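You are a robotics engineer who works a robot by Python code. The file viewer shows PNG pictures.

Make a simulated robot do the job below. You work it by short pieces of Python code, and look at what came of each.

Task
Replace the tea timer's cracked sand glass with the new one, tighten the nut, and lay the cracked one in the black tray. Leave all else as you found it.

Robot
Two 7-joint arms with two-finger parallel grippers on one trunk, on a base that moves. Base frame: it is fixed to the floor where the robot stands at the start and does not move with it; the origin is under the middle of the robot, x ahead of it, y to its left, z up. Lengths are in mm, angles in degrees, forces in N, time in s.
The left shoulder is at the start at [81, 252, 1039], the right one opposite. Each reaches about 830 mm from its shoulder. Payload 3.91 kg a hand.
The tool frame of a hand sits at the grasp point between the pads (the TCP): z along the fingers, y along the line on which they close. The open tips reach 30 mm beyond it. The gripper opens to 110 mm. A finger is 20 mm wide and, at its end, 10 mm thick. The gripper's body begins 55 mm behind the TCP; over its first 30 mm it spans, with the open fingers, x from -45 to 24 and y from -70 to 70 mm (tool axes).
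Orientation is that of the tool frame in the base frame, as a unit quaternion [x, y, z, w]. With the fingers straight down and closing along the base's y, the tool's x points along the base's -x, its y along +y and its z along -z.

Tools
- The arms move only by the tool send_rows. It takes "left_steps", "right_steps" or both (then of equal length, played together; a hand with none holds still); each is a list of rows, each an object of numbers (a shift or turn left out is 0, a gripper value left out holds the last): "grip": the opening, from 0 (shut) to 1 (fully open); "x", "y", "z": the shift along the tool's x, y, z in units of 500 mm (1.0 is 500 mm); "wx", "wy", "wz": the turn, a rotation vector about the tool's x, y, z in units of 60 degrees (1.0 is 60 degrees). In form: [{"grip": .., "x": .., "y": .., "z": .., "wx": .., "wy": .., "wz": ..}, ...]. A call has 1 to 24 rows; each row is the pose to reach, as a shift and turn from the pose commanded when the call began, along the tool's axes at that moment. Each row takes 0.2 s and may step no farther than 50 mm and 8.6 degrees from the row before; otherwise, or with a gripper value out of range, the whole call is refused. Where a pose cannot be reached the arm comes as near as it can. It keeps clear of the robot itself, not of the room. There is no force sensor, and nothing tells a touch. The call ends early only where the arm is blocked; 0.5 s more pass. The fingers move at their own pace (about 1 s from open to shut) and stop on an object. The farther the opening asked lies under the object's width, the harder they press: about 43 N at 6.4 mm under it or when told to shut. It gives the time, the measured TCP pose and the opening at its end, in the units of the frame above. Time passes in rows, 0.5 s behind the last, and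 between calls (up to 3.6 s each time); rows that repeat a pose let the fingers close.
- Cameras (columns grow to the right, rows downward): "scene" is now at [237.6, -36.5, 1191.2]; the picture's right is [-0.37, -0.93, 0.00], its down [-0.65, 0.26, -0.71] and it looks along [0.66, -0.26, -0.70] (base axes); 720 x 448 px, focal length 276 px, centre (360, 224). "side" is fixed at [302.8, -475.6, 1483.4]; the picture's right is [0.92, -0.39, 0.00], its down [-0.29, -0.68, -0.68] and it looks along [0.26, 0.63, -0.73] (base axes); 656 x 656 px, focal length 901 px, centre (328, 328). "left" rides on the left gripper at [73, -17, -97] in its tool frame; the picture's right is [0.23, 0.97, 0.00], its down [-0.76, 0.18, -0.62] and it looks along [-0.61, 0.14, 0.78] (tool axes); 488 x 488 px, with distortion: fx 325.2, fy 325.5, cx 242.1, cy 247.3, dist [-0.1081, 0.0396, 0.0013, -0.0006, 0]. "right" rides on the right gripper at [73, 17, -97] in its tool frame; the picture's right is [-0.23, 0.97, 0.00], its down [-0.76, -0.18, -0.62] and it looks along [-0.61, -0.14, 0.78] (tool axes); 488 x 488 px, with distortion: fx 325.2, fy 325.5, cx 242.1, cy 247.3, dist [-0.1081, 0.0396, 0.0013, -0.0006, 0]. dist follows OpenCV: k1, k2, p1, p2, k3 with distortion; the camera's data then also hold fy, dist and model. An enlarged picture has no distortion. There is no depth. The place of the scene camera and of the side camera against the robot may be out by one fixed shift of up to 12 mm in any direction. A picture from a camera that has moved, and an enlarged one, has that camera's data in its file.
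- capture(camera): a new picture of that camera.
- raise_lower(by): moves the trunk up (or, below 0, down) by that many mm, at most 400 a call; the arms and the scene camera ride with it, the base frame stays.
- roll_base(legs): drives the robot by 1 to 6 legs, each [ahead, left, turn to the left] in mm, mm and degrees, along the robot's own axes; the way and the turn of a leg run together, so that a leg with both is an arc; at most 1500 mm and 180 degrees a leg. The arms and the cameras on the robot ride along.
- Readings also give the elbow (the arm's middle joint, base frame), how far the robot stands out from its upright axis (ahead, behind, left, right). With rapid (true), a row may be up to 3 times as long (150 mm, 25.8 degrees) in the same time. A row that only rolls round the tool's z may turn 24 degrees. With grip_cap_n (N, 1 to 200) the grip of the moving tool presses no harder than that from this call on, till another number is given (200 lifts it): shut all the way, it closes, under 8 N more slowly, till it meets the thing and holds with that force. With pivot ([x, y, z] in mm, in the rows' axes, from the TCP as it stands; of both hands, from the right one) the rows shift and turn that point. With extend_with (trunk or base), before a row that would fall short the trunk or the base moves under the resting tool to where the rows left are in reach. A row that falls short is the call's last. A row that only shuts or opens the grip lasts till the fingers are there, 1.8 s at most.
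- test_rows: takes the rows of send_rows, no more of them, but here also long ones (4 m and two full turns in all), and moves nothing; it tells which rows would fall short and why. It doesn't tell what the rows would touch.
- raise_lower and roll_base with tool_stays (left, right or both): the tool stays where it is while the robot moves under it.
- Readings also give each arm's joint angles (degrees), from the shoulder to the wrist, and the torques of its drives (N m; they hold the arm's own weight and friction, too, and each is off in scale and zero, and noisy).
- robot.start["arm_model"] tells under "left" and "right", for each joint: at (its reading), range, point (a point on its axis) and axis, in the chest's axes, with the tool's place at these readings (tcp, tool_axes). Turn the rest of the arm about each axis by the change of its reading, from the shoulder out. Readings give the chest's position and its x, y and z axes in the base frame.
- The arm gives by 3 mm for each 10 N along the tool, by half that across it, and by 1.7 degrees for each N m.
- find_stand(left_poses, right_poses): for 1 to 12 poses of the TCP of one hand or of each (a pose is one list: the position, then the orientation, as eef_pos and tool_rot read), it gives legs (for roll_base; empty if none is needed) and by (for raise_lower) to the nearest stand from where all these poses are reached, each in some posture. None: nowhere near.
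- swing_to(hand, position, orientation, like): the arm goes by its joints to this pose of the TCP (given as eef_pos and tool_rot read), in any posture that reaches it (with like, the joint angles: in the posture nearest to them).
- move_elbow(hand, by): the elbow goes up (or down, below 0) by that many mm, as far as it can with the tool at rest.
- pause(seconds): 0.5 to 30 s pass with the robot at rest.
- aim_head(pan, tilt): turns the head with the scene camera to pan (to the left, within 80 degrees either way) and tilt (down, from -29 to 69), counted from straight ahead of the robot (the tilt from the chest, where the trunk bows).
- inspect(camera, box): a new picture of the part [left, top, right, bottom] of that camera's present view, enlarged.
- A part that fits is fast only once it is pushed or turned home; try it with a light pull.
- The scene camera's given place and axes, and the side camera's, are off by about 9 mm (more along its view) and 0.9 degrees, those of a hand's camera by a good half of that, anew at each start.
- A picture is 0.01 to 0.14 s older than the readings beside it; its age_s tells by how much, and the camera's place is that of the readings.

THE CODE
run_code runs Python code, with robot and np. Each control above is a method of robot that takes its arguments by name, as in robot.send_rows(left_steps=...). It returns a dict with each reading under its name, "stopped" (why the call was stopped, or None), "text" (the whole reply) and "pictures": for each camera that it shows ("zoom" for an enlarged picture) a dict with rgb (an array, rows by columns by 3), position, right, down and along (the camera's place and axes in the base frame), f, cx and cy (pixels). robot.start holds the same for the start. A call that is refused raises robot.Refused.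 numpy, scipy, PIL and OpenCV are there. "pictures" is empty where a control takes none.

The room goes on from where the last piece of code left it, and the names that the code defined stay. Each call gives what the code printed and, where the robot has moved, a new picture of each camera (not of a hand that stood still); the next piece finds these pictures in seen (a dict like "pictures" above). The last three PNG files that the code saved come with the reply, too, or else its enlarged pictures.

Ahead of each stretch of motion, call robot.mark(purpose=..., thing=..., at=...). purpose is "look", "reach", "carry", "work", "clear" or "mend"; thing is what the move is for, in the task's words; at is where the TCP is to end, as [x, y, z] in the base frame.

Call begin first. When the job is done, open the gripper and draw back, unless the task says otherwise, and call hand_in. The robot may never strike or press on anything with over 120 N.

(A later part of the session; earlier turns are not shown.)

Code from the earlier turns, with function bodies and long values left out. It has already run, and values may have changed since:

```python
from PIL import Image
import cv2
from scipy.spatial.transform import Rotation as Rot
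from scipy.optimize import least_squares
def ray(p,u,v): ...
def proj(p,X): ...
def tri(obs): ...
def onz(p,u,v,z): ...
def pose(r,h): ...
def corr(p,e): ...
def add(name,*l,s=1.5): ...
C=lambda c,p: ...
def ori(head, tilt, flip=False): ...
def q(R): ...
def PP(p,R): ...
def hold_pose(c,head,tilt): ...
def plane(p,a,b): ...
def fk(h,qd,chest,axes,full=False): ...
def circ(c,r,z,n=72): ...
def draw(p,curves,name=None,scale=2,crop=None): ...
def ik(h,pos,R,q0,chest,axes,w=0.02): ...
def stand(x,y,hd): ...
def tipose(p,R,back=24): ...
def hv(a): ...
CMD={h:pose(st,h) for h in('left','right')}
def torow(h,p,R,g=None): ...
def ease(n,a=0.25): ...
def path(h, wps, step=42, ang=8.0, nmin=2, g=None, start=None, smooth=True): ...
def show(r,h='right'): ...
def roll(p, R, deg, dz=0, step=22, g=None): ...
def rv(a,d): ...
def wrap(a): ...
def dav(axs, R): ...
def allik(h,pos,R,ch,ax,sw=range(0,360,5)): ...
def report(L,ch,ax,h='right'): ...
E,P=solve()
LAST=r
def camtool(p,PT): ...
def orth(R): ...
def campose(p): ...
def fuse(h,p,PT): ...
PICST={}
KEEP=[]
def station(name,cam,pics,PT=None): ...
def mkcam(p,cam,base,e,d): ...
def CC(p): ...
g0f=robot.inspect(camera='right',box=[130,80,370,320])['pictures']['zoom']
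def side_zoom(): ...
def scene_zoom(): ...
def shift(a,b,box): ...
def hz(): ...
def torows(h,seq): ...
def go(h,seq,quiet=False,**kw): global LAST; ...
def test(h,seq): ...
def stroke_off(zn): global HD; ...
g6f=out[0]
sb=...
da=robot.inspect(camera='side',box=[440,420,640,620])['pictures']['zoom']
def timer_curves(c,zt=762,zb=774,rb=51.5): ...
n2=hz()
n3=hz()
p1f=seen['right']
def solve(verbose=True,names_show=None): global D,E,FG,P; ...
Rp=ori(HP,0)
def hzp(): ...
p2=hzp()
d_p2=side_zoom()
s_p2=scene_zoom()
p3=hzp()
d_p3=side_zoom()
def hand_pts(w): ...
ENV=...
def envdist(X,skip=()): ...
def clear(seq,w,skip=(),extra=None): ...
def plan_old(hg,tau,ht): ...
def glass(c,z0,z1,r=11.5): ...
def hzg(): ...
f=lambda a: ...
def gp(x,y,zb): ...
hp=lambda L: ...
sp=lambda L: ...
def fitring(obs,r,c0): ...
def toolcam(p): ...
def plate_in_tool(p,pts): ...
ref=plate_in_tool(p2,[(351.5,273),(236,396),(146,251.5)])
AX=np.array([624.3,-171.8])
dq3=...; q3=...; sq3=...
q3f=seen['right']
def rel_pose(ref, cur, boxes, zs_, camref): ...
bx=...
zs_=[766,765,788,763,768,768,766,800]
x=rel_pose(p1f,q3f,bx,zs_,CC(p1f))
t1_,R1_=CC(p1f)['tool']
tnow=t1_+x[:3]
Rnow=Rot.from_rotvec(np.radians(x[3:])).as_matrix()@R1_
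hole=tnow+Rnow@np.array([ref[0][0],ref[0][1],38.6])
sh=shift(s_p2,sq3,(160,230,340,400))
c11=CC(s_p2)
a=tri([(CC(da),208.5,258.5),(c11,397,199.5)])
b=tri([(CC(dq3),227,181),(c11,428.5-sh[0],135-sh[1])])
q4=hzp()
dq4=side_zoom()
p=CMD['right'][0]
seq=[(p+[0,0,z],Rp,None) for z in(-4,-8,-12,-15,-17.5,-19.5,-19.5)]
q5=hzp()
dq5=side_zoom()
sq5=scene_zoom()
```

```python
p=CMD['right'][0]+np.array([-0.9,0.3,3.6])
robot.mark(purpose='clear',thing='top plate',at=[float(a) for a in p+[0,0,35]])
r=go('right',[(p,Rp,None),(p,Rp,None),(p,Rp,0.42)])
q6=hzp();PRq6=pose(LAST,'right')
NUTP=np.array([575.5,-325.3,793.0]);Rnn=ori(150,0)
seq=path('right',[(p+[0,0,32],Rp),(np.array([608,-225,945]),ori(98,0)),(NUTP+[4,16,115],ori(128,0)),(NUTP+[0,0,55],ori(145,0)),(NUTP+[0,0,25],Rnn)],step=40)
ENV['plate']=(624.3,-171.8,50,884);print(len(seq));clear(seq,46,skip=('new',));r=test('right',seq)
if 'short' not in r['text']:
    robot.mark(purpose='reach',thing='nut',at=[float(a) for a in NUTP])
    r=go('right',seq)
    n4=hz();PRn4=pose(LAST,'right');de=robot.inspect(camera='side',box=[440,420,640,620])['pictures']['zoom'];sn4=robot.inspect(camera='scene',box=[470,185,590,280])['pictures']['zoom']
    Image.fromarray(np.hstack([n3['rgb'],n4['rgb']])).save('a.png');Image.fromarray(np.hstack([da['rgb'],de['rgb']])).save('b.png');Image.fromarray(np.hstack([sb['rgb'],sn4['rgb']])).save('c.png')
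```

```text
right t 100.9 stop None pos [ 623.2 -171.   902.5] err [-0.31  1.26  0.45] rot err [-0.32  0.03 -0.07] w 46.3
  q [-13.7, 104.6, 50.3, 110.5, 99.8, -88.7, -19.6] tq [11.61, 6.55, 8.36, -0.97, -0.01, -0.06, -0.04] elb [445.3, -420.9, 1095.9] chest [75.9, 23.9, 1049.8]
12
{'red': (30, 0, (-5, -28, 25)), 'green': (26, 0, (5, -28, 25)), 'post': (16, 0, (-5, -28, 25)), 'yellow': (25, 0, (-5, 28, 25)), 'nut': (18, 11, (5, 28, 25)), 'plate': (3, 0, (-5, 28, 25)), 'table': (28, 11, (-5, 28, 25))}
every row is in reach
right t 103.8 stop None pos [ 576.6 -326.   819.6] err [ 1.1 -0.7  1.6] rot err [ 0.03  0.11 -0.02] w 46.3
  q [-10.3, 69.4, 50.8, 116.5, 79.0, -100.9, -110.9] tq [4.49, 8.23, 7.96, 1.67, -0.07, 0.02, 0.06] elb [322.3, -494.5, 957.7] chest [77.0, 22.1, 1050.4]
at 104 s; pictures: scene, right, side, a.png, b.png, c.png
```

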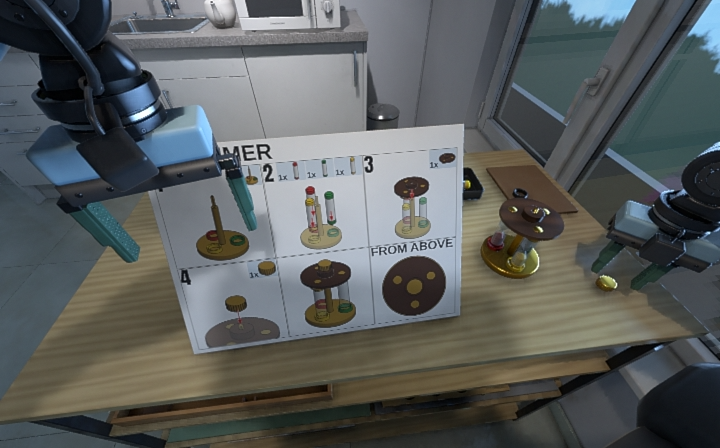

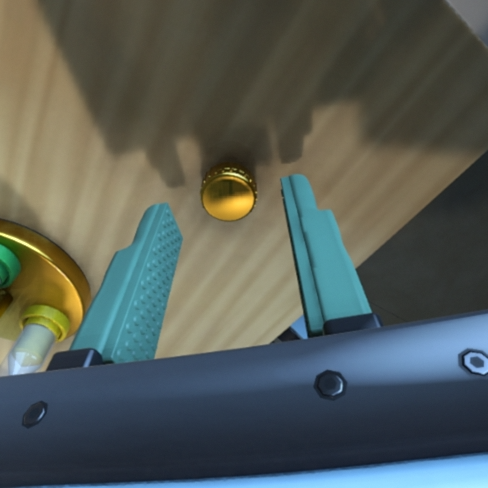

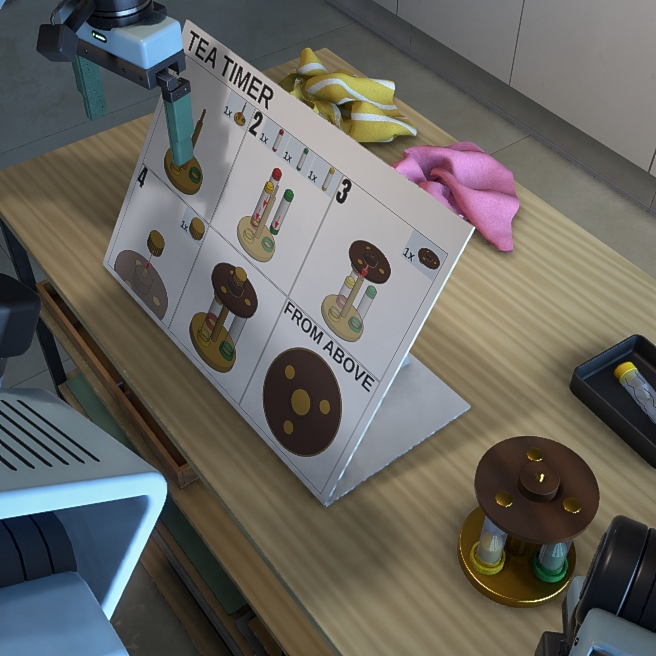

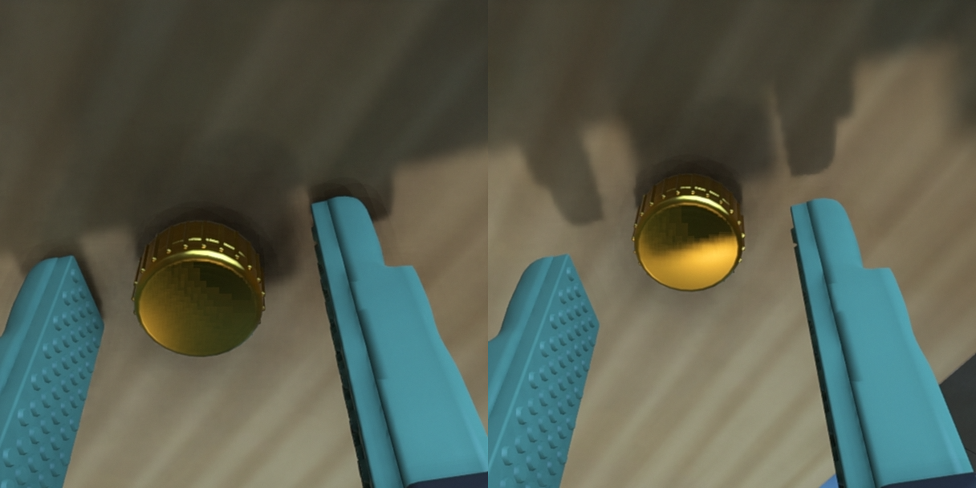

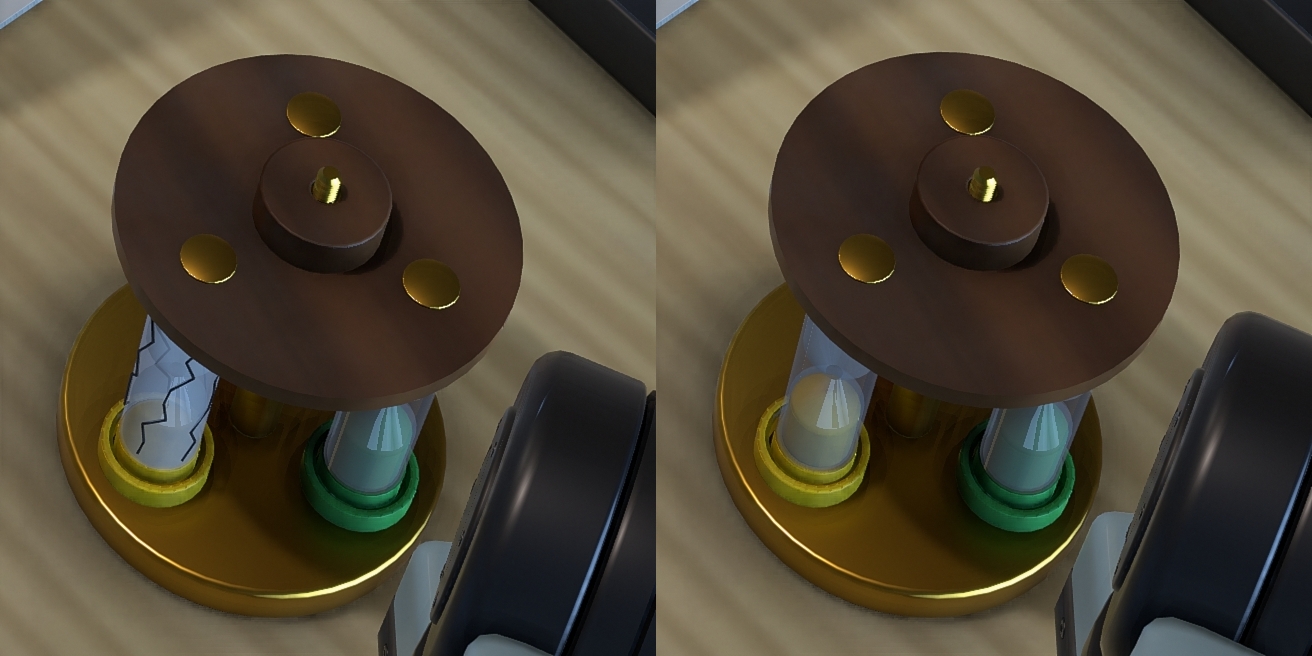

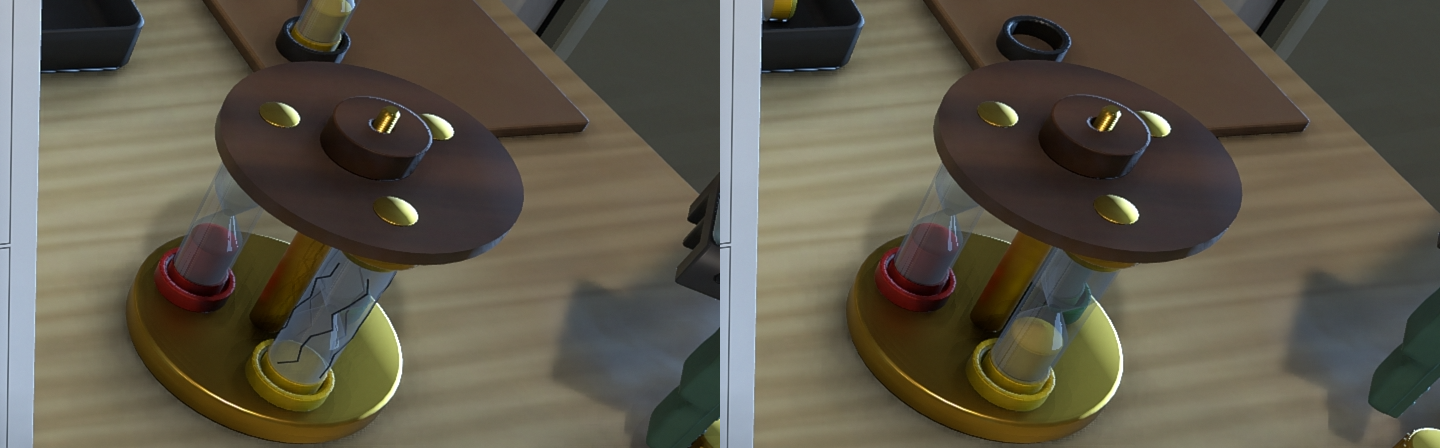

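```python
station('r11','right',[n4],PRn4);t,R=CC(n4)['tool'];print(t)
def nutcurves(c): return [circ(c,12.0,c[2]+0.8,36),circ(c,13.2,c[2]+3,24),circ(c,12.8,c[2]+14.5,36)]
ims=[]
for pic,uv,z in((n2,(195,299),17.3),(n3,(199.5,305),15.0),(n4,(202,246),t[2]-775.8)):
    c=toolcam(pic);X=onz(c,*uv,z);print(X);ims.append(draw(c,nutcurves(X),scale=3,crop=(120,160,280,370)))
Image.fromarray(np.hstack(ims)).save('a.png')
```

```text
[ 576.9  -326.67  818.81]
[ 1.29 -0.35 17.3 ]
[ 1.21  0.64 15.  ]
[-1.31 -0.51 43.01]
at 104 s; pictures: a.png
```

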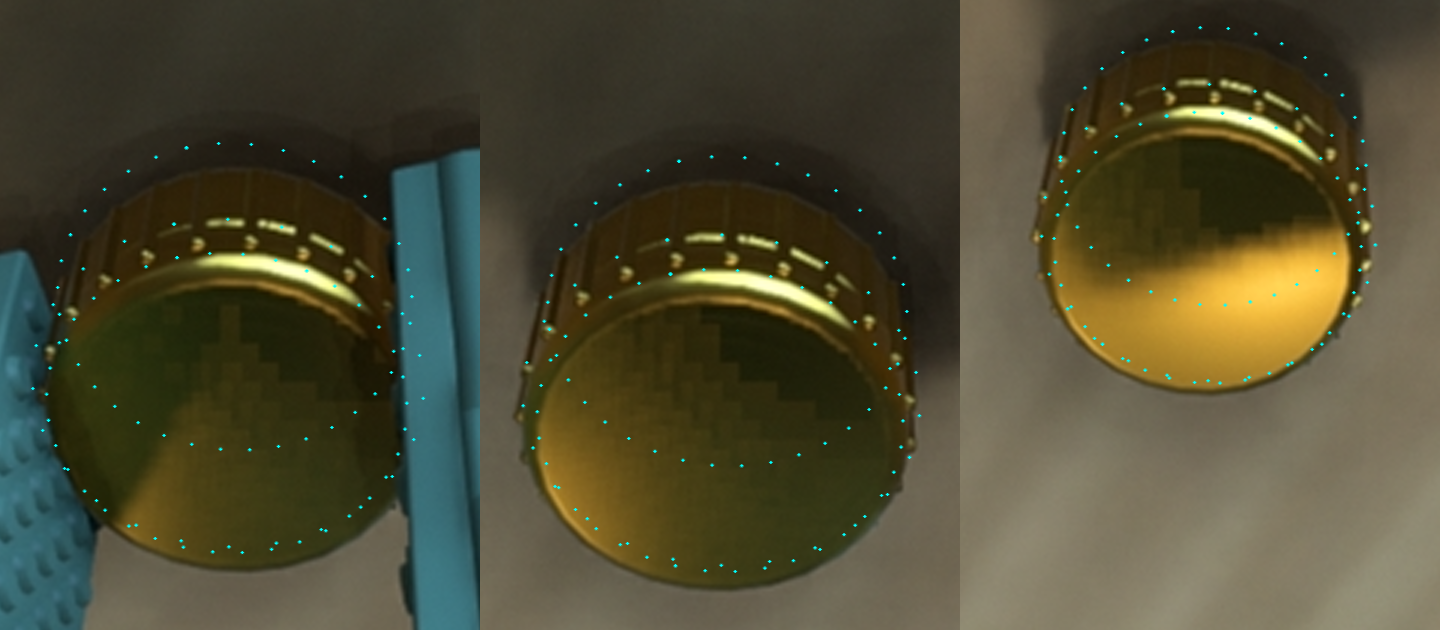

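```python
CMD['right']=(t.copy(),CMD['right'][1])
pgn=t+Rnn@np.array([-2.0,-0.8,25.3])
r=go('right',path('right',[(pgn,Rnn)],step=10,g=0.34))
n5=hz();PRn5=pose(LAST,'right');print('vs n2',shift(n2,n5,(160,215,235,270)),shift(n2,n5,(160,320,235,356)),'vs n3',shift(n3,n5,(140,215,260,360)))
Image.fromarray(np.hstack([n2['rgb'],n5['rgb']])).save('a.png')
station('r12','right',[n5],PRn5);print(CC(n5)['tool'][0])
```

```text
right t 105.1 stop None pos [ 574.5 -324.2  792.9] err [-1.06  0.78 -0.61] rot err [ 0.03  0.11 -0.02] w 37.3
  q [-11.1, 68.8, 47.0, 116.5, 76.8, -96.8, -110.7] tq [4.4, 8.18, 7.96, 1.9, -0.1, 0.03, 0.07] elb [319.5, -492.6, 952.7] chest [76.9, 22.1, 1050.4]
vs n2 (np.float32(-1.4), np.float32(-3.9), 0.99) (np.float32(-1.2), np.float32(-2.5), 0.93) vs n3 (np.float32(-1.2), np.float32(-9.1), 0.95)
[ 574.35 -324.6   792.44]
at 105 s; pictures: scene, right, side, a.png
```

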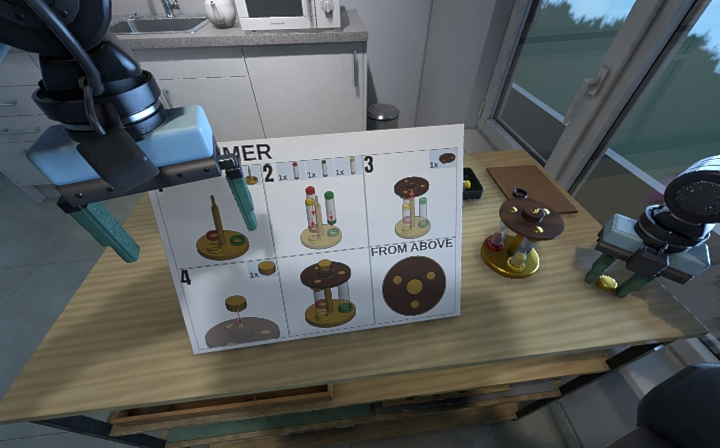

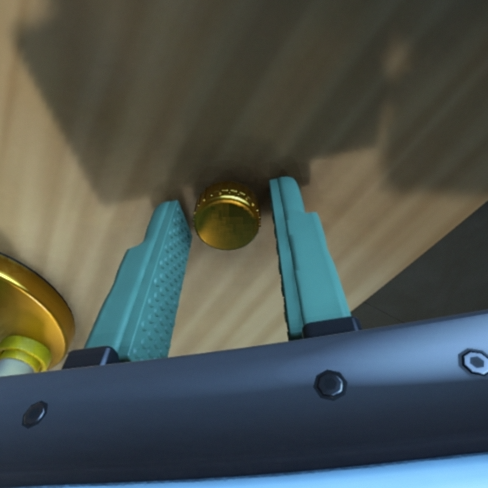

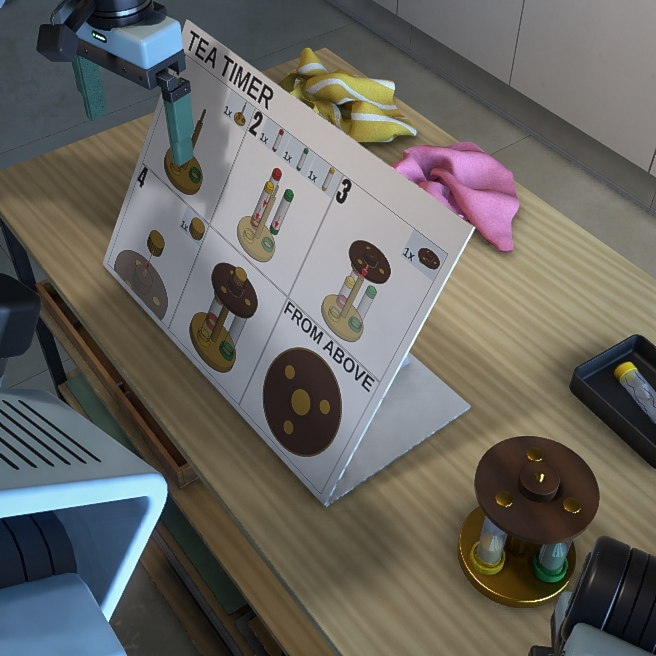

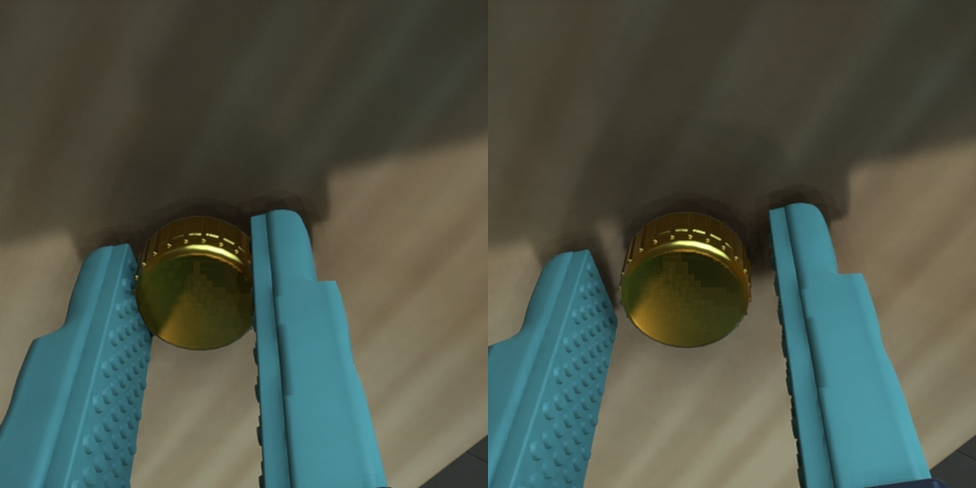

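```python
pgn=CMD['right'][0]+Rnn@np.array([1.0,0,0])
r=go('right',[(pgn,Rnn,None),(pgn,Rnn,0.0)])
n6=hz();print('vs n2',shift(n2,n6,(160,215,235,270)),shift(n2,n6,(160,320,235,356)))
station('r13','right',[n6],pose(LAST,'right'));print(CC(n6)['tool'][0])
HD=222;pn=np.r_[AX,916.0]
seq=path('right',[(pgn+[0,0,45],ori(156,0)),(pgn+[5,18,118],ori(172,0)),(pn+[-14,-45,32],ori(205,0)),(pn+[-2,-6,24],ori(219,0)),(pn+[0,0,16],ori(HD,0))],step=36)
print(len(seq));clear(seq,25,skip=('new','nut'),extra=np.array([[0,0,22,13]]));r=test('right',seq)
if 'short' not in r['text']:
    robot.mark(purpose='carry',thing='nut',at=[float(a) for a in pn+[0,0,5]])
    r=go('right',seq)
    m1=hz();PRm1=pose(LAST,'right');sm1=robot.inspect(camera='scene',box=[500,175,590,240])['pictures']['zoom']
    Image.fromarray(np.hstack([g6f['rgb'],m1['rgb']])).save('a.png');Image.fromarray(sm1['rgb']).save('b.png')
```

```text
right t 105.7 stop None pos [ 575.  -324.9  792.7] err [-1.43  0.58 -0.81] rot err [ 0.03  0.11 -0.02] w 24.8
  q [-11.0, 69.0, 46.8, 116.0, 76.8, -96.7, -110.9] tq [4.78, 8.17, 7.8, 1.75, -0.06, -0.01, 0.01] elb [323.6, -494.5, 955.7] chest [77.0, 22.1, 1050.4]
vs n2 (np.float32(0.1), np.float32(3.0), 0.99) (np.float32(-0.2), np.float32(3.1), 0.99)
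[ 575.11 -325.05  792.32]
11
{'red': (39, 10, (0, 0, 22)), 'green': (39, 10, (0, 0, 22)), 'post': (7, 10, (0, 0, 22)), 'yellow': (39, 10, (0, 0, 22)), 'plate': (13, 10, (0, 0, 22)), 'table': (13, 0, (0, 0, 22))}
every row is in reach
right t 108.3 stop None pos [ 622.6 -168.6  931.1] err [-1.7  3.2 -0.9] rot err [-0.15  0.07 -0.06] w 24.8
  q [-14.3, 104.7, 55.6, 109.9, 101.4, -93.1, -161.3] tq [12.38, 5.83, 8.52, -1.07, -0.1, -0.01, 0.06] elb [447.8, -423.0, 1099.2] chest [76.8, 23.7, 1050.7]
at 108 s; pictures: scene, right, side, a.png, b.png
```

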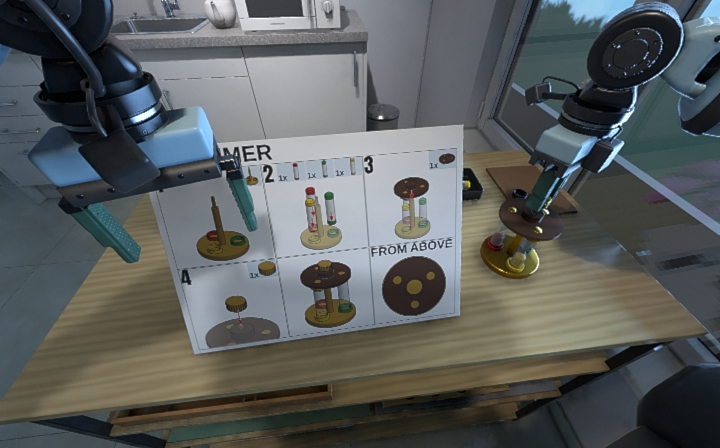

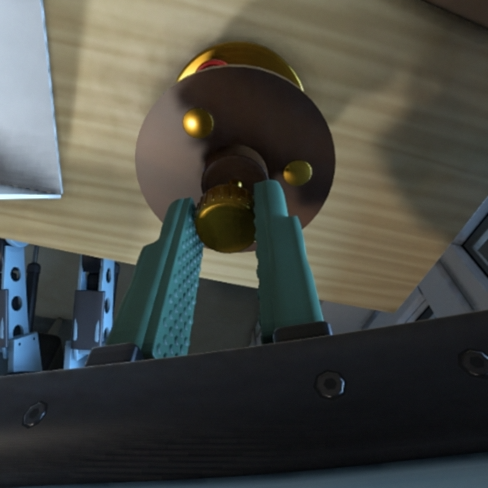

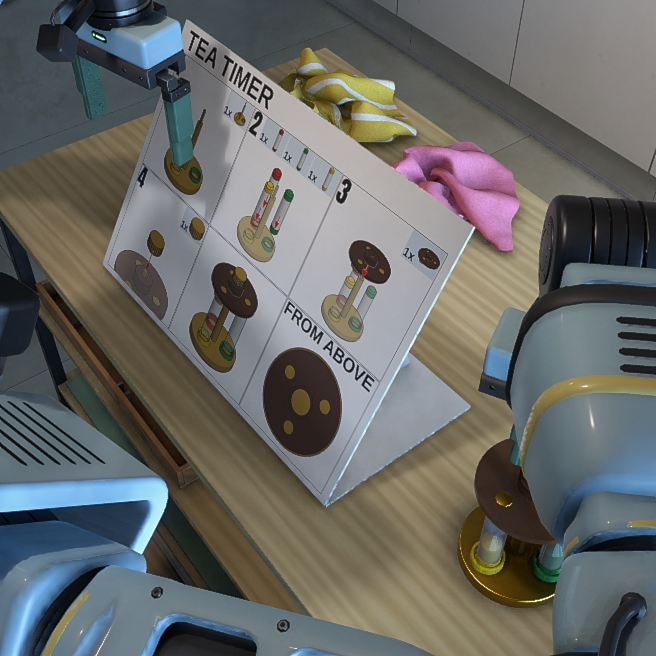

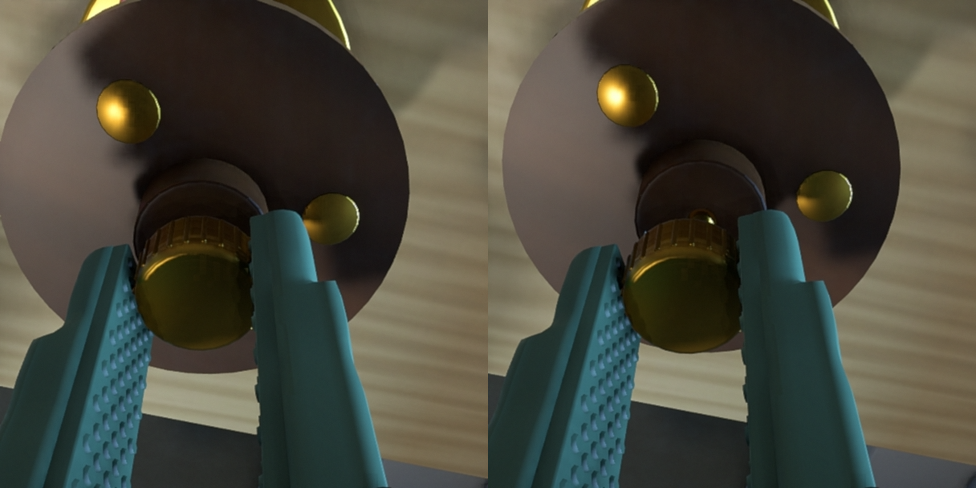

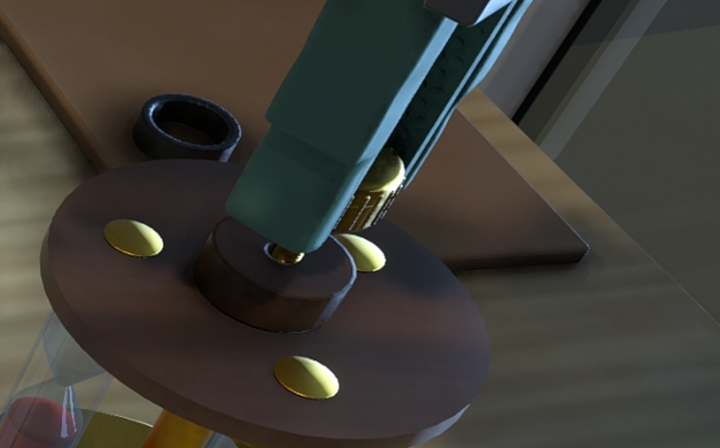

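```python
def plate2(p,dots,rim=()):
    c=toolcam(p)
    def f(x):
        a=np.radians(x[3]+np.array([0,120]));X=np.stack([x[0]+31*np.cos(a),x[1]+31*np.sin(a),np.full(2,x[2])],1)
        o=list((proj(c,X)-np.array(dots)).ravel())
        for u,v in rim:o.append((np.linalg.norm(onz(c,u,v,x[2]+0.7)[:2]-x[:2])-49.5)*3)
        return o
    s=least_squares(f,[0,0,55,-20.]);return s.x,np.round(s.fun,1)
a=plate2(g6f,[(128.5,111),(331,219)],[(409.5,190),(215,372.5)]);b=plate2(m1,[(140,95),(336.5,195.5)],[(412.5,170),(14.5,165)]);print(a,b)
station('r14','right',[m1],PRm1);t,R=CC(m1)['tool'];Rc=CMD['right'][1]
print('tool',t,'plate world',t+R@b[0][:3])
dw=Rc@np.r_[b[0][:2]-a[0][:2],0]-[0.5,0.7,0];print('move',dw, t+dw)
c=toolcam(m1);X=b[0]
sx=X[:2]-(Rc.T@np.array([0.5,0.7,0]))[:2]
draw(c,[circ(X,49.5,X[2]+.7),circ(X,15.5,X[2]-11.3,36),circ(sx,3,X[2]-11.3,12)],'a.png');
```

```text
(array([ -0.01,   0.04,  52.79, -17.62]), array([-0.2,  0. ,  0.3,  0.2,  0.1,  0.2])) (array([  0.83,   2.57,  61.07, -19.14]), array([-0.6, -0.3,  0.4,  0.4,  0.3,  0.6]))
tool [ 622.58 -169.26  931.07] plate world [ 624.87 -170.78  870.01]
move [ 1.82 -2.02  0.  ] [ 624.4  -171.28  931.07]
at 108 s; pictures: a.png
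```

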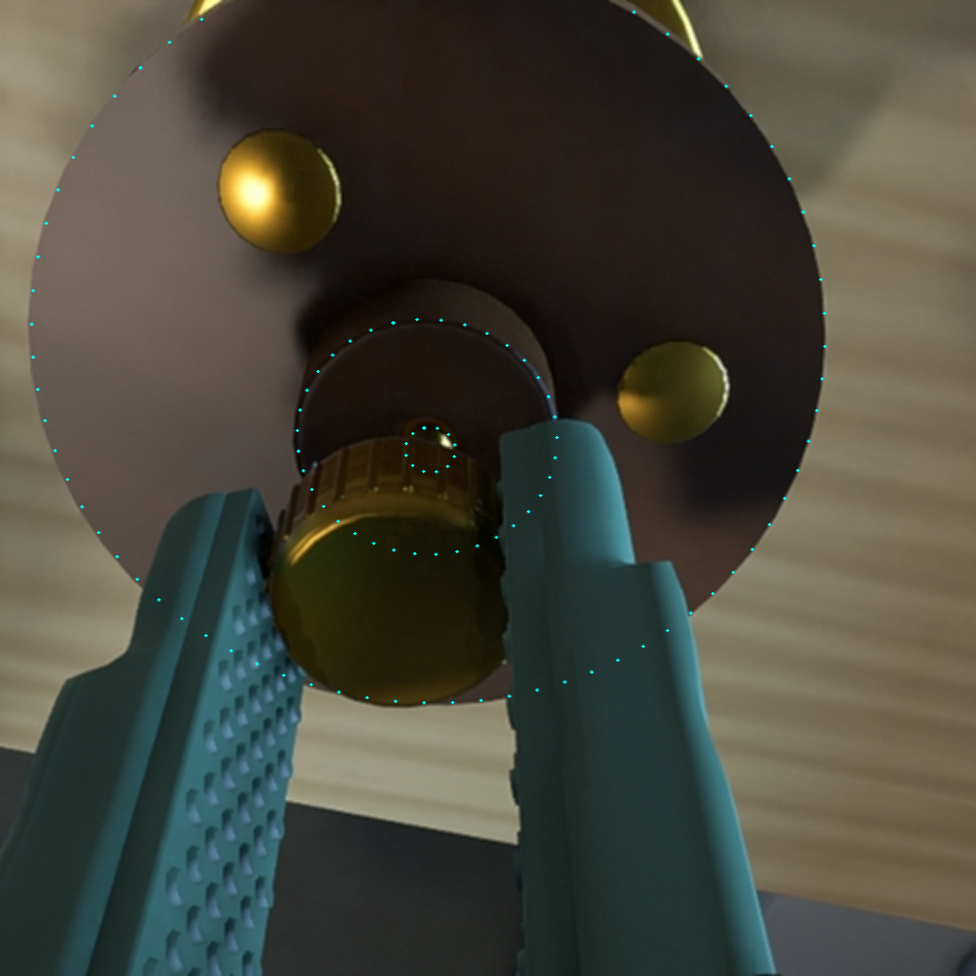

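```python
CMD['right']=(t.copy(),CMD['right'][1])
p=t+np.array([1.8,-2.1,0])
r=go('right',[(p+[0,0,z],ori(HD,0),None) for z in(-3,-6.5,-8.7)])
m2=hz();Image.fromarray(np.hstack([g6f['rgb'],m2['rgb']])).save('a.png')
s1_=shift(m1,m2,(105,60,176,130));s2_=shift(m1,m2,(305,166,368,226));print(s1_,s2_)
b=plate2(m2,[(140+s1_[0],95+s1_[1]),(336.5+s2_[0],195.5+s2_[1])]);print(b)
print('move',Rc@np.r_[b[0][:2]-a[0][:2],0]-[0.5,0.7,0])
print('base rim vs g6',shift(g6f,m2,(78,0,125,28)),shift(g6f,m2,(315,5,356,50)))
```

```text
right t 109.3 stop None pos [ 623.8 -172.1  923.9] err [-0.58 -0.74  1.53] rot err [ 0.    0.   -0.16] w 24.8
  q [-14.9, 104.2, 54.9, 109.8, 100.6, -92.1, -161.7] tq [10.52, 5.6, 7.48, -0.66, -0.18, -0.04, 0.06] elb [444.6, -424.6, 1098.9] chest [76.6, 23.8, 1050.8]
(np.float32(-19.0), np.float32(13.4), 0.98) (np.float32(-8.4), np.float32(15.9), 0.64)
(array([  1.03,  -0.59,  53.33, -19.34]), array([-0., -0., -0., -0.]))
move [-0.14  0.47  0.  ]
base rim vs g6 (np.float32(-57.0), np.float32(322.8), 0.7) (-4, -5, 0.9739277362823486)
at 109 s; pictures: scene, right, side, a.png
```

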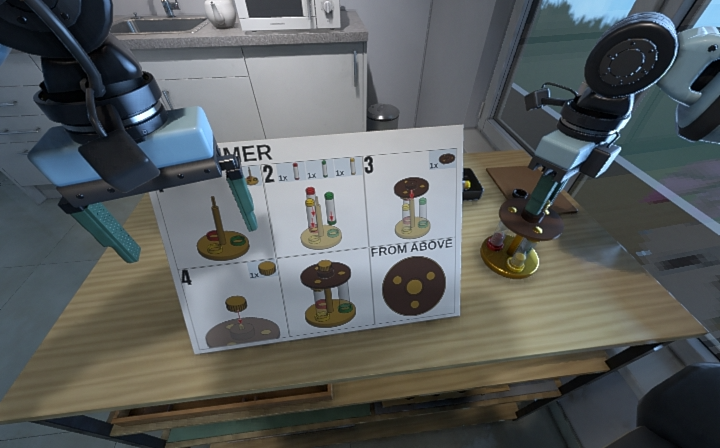

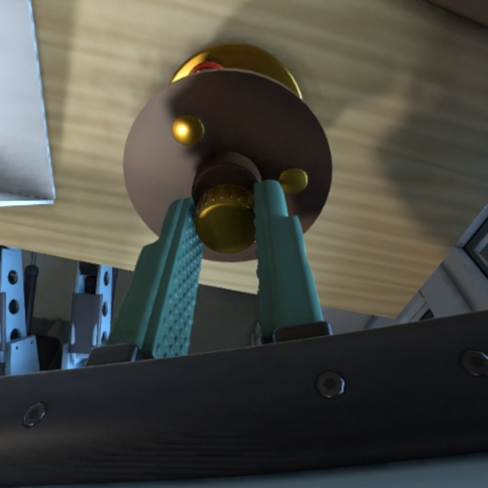

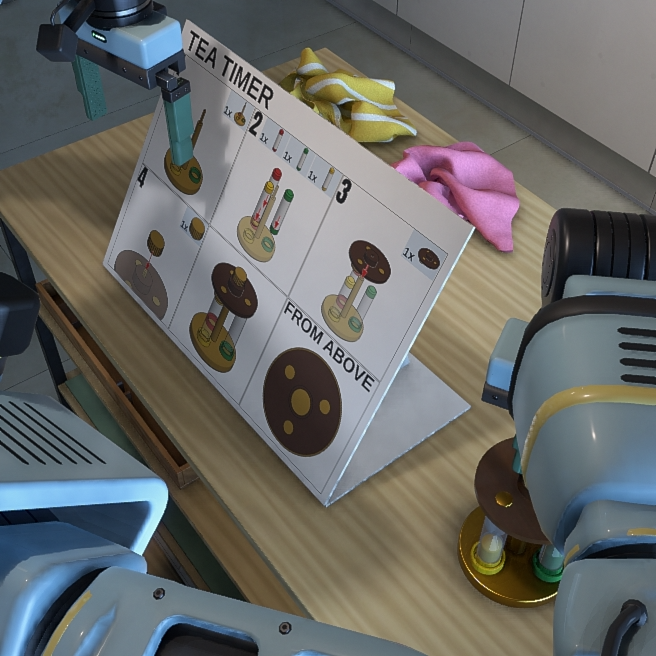

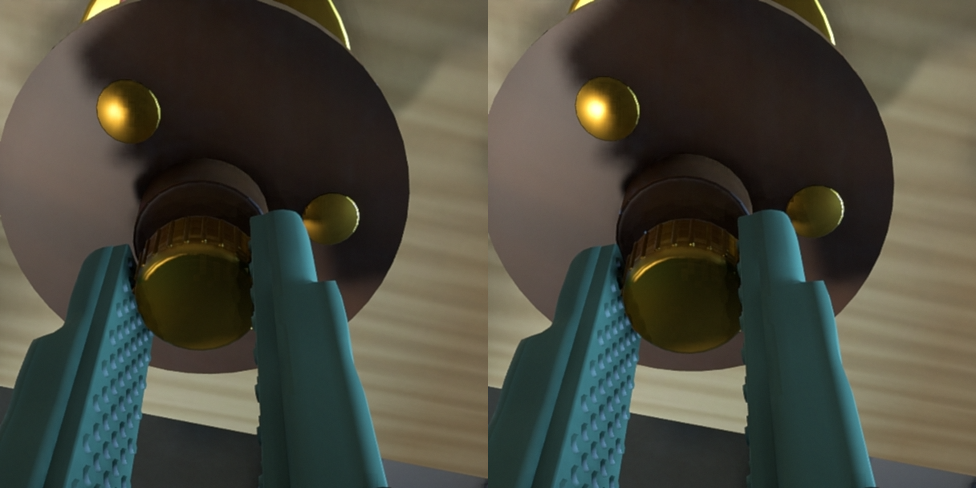

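```python
import os,glob
fs=sorted(glob.glob('*right*.png'));print(fs)
```

```text
[]
at 109 s; pictures: none, as the robot has not moved
```

```python
# plate against stud, from the hand picture taken as the plate was let go (heading 80)
Image.fromarray(cv2.resize(q6['rgb'][220:430,110:390],None,fx=4,fy=4,interpolation=cv2.INTER_CUBIC)).save('a.png')
m3=robot.inspect(camera='right',box=[150,100,320,270])['pictures']['zoom']
sm2=robot.inspect(camera='scene',box=[500,175,590,240])['pictures']['zoom']
Image.fromarray(np.clip(m3['rgb']*1.8,0,255).astype('uint8')).resize((976,976)).save('b.png')
Image.fromarray(np.hstack([cv2.resize(x['rgb'][120:260,250:410],None,fx=4,fy=4,interpolation=cv2.INTER_CUBIC) for x in(da,de)])).save('c.png')
```

```text
at 109 s; pictures: a.png, b.png, c.png
```

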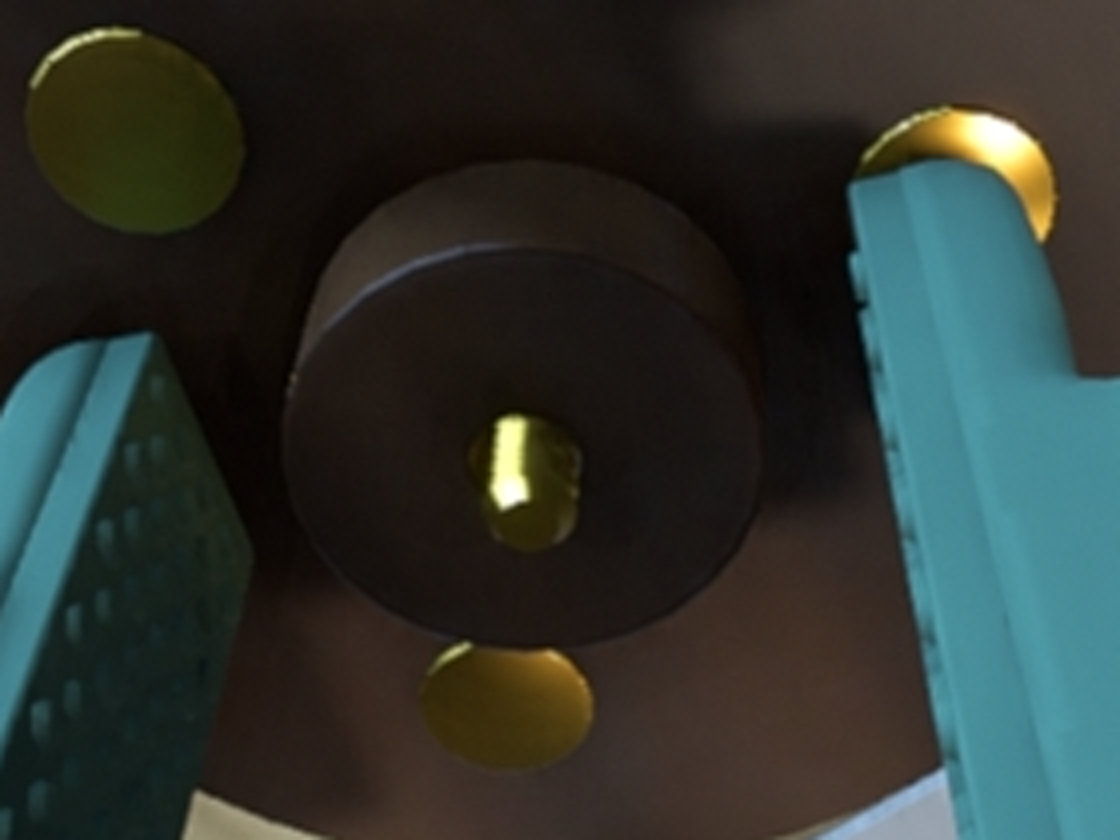

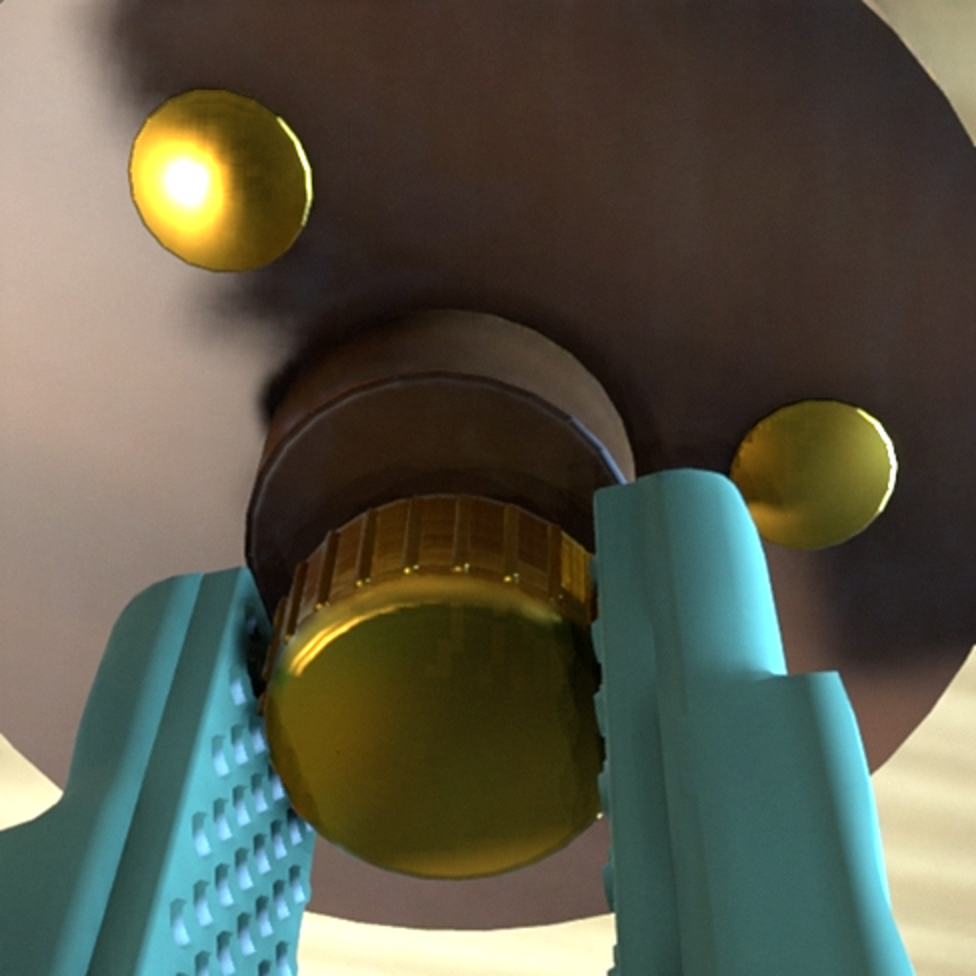

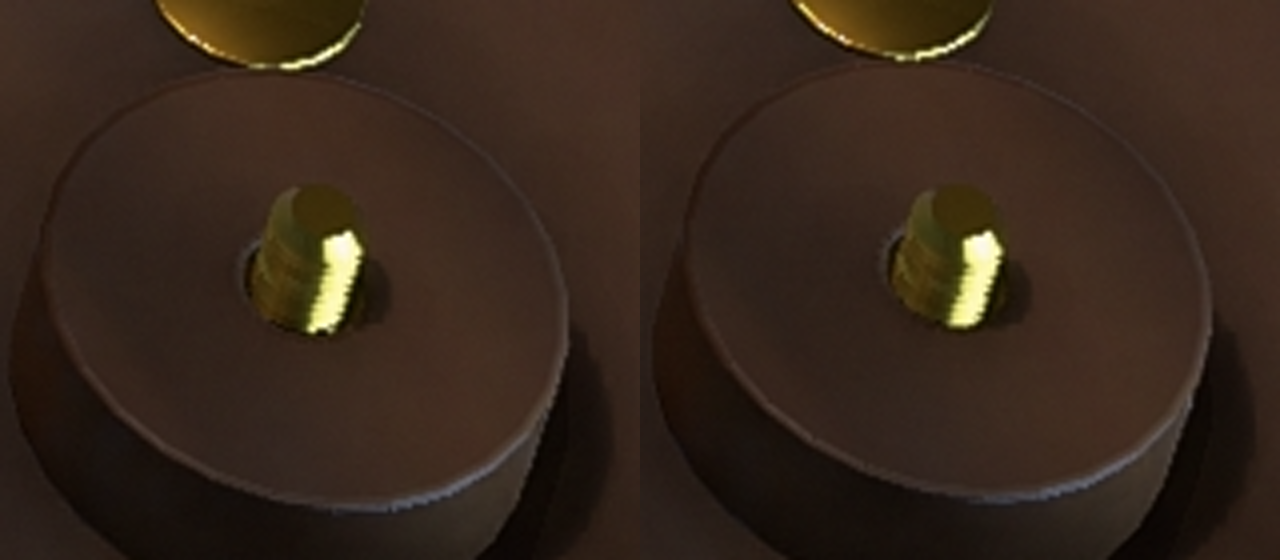

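```python
b=plate2(m3,[(110.3,89.8),(406.8,236.8)],[(225,464.3)]);print(b)
stud_t=b[0][:2]-(Rc.T@np.array([0.45,0.6,0]))[:2];print(stud_t)
dw=Rc@np.r_[stud_t-[-0.4,0.04],0];print(dw)
p=CMD['right'][0]+dw
r=go('right',[(p+[0,0,z],ori(HD,0),None) for z in(0.5,-1.5,-3.5,-3.5)])
m4=hz()
def hub_state(g):
    s1_=shift(m2,g,(86,74,158,144));return s1_
s1_=shift(m2,m4,(86,74,158,144));s2_=shift(m2,m4,(315,182,360,240));print(s1_,s2_,'nut',shift(m2,m4,(160,215,235,270)))
print(plate2(m4,[(120.5+s1_[0],108.5+s1_[1]),(328+s2_[0],211.5+s2_[1])]))
Image.fromarray(np.hstack([m2['rgb'],m4['rgb']])).save('a.png')
```

```text
(array([  1.28,  -0.83,  52.72, -19.4 ]), array([-0.5,  0.1,  0.5,  0.5,  0.9]))
[ 0.55 -0.68]
[0.22 1.17 0.  ]
right t 110.2 stop None pos [ 623.9 -171.7  919.1] err [-0.7  -1.51  0.23] rot err [-0.15  0.07 -0.16] w 24.8
  q [-15.2, 104.3, 54.6, 110.0, 100.4, -91.5, -161.5] tq [11.07, 6.06, 7.78, -1.21, -0.02, -0.04, -0.05] elb [442.8, -422.7, 1097.6] chest [76.5, 23.7, 1050.8]
(np.float32(-1.8), np.float32(6.9), 0.86) (np.float32(7.0), np.float32(7.9), 0.98) nut (np.float32(-0.2), np.float32(-0.1), 0.98)
(array([  1.65,   0.31,  46.92, -19.97]), array([0., 0., 0., 0.]))
at 110 s; pictures: scene, right, side, a.png
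```

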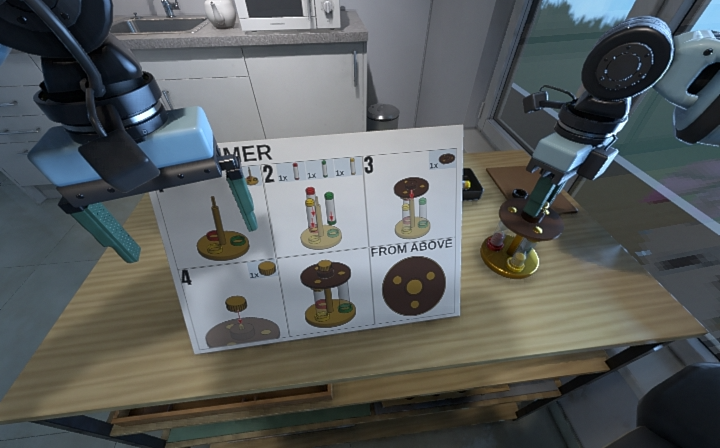

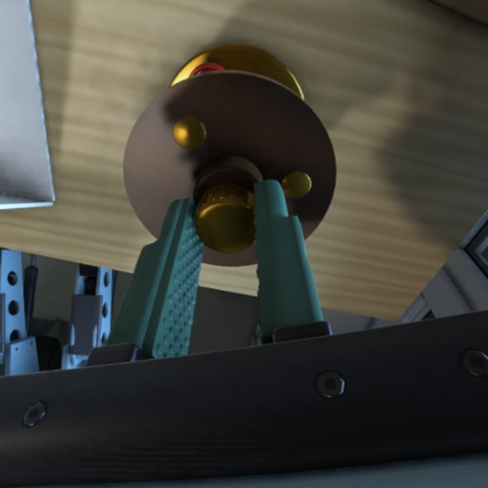

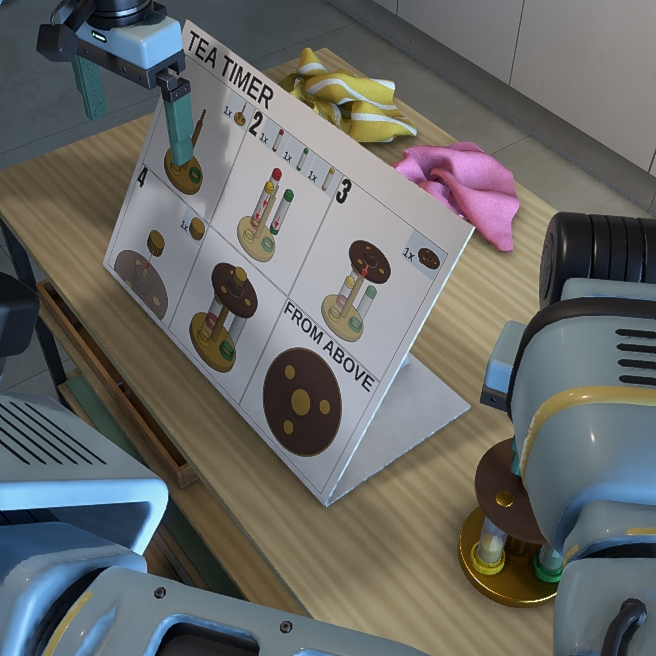

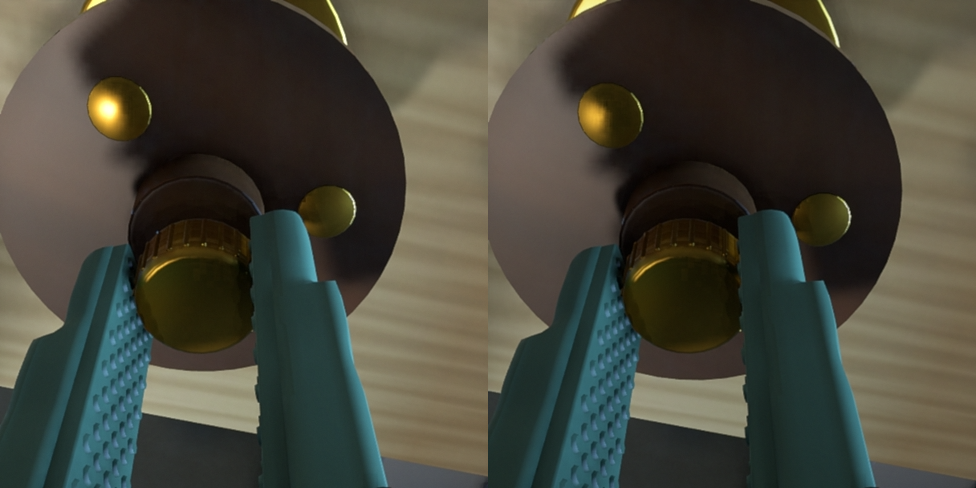

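```python
def hzz(): return robot.inspect(camera='right',box=[150,100,320,270])['pictures']['zoom']
k0=hzz();d_t0=side_zoom()
pt=CMD['right'][0].copy();print(pt)
robot.mark(purpose='work',thing='nut',at=[float(a) for a in pt+[0,0,-4]])
seq=roll(pt+[0,0,-0.8],ori(HD,0),-326,dz=-0.9,step=21)
r=test('right',seq)
if 'short' not in r['text']:
    r=go('right',seq);HD-=326;TURN=326
    k1=hzz();k1w=hz();d_t1=side_zoom()
    print('base',shift(d_t0,d_t1,(120,380,300,470)),'dot',shift(d_t0,d_t1,(236,88,318,162)))
    Image.fromarray(np.hstack([g0f['rgb'],k1w['rgb']])).save('a.png');Image.fromarray(np.hstack([k0['rgb'],k1['rgb']])).save('b.png')
```

```text
[ 624.6  -170.19  918.87]
every row is in reach
right t 114.0 stop None pos [ 623.7 -172.1  919.7] err [-0.9  -1.91  2.53] rot err [0.18 0.14 0.03] w 24.8
  q [-4.8, 106.6, 41.5, 110.0, 103.0, -87.3, 163.3] tq [11.74, 7.19, 7.57, -2.31, -0.59, -0.01, 0.05] elb [441.9, -420.3, 1115.0] chest [76.1, 24.3, 1051.8]
base (np.float32(0.2), np.float32(-0.2), 0.99) dot (np.float32(0.2), np.float32(-0.2), 0.94)
at 114 s; pictures: scene, right, side, a.png, b.png
```

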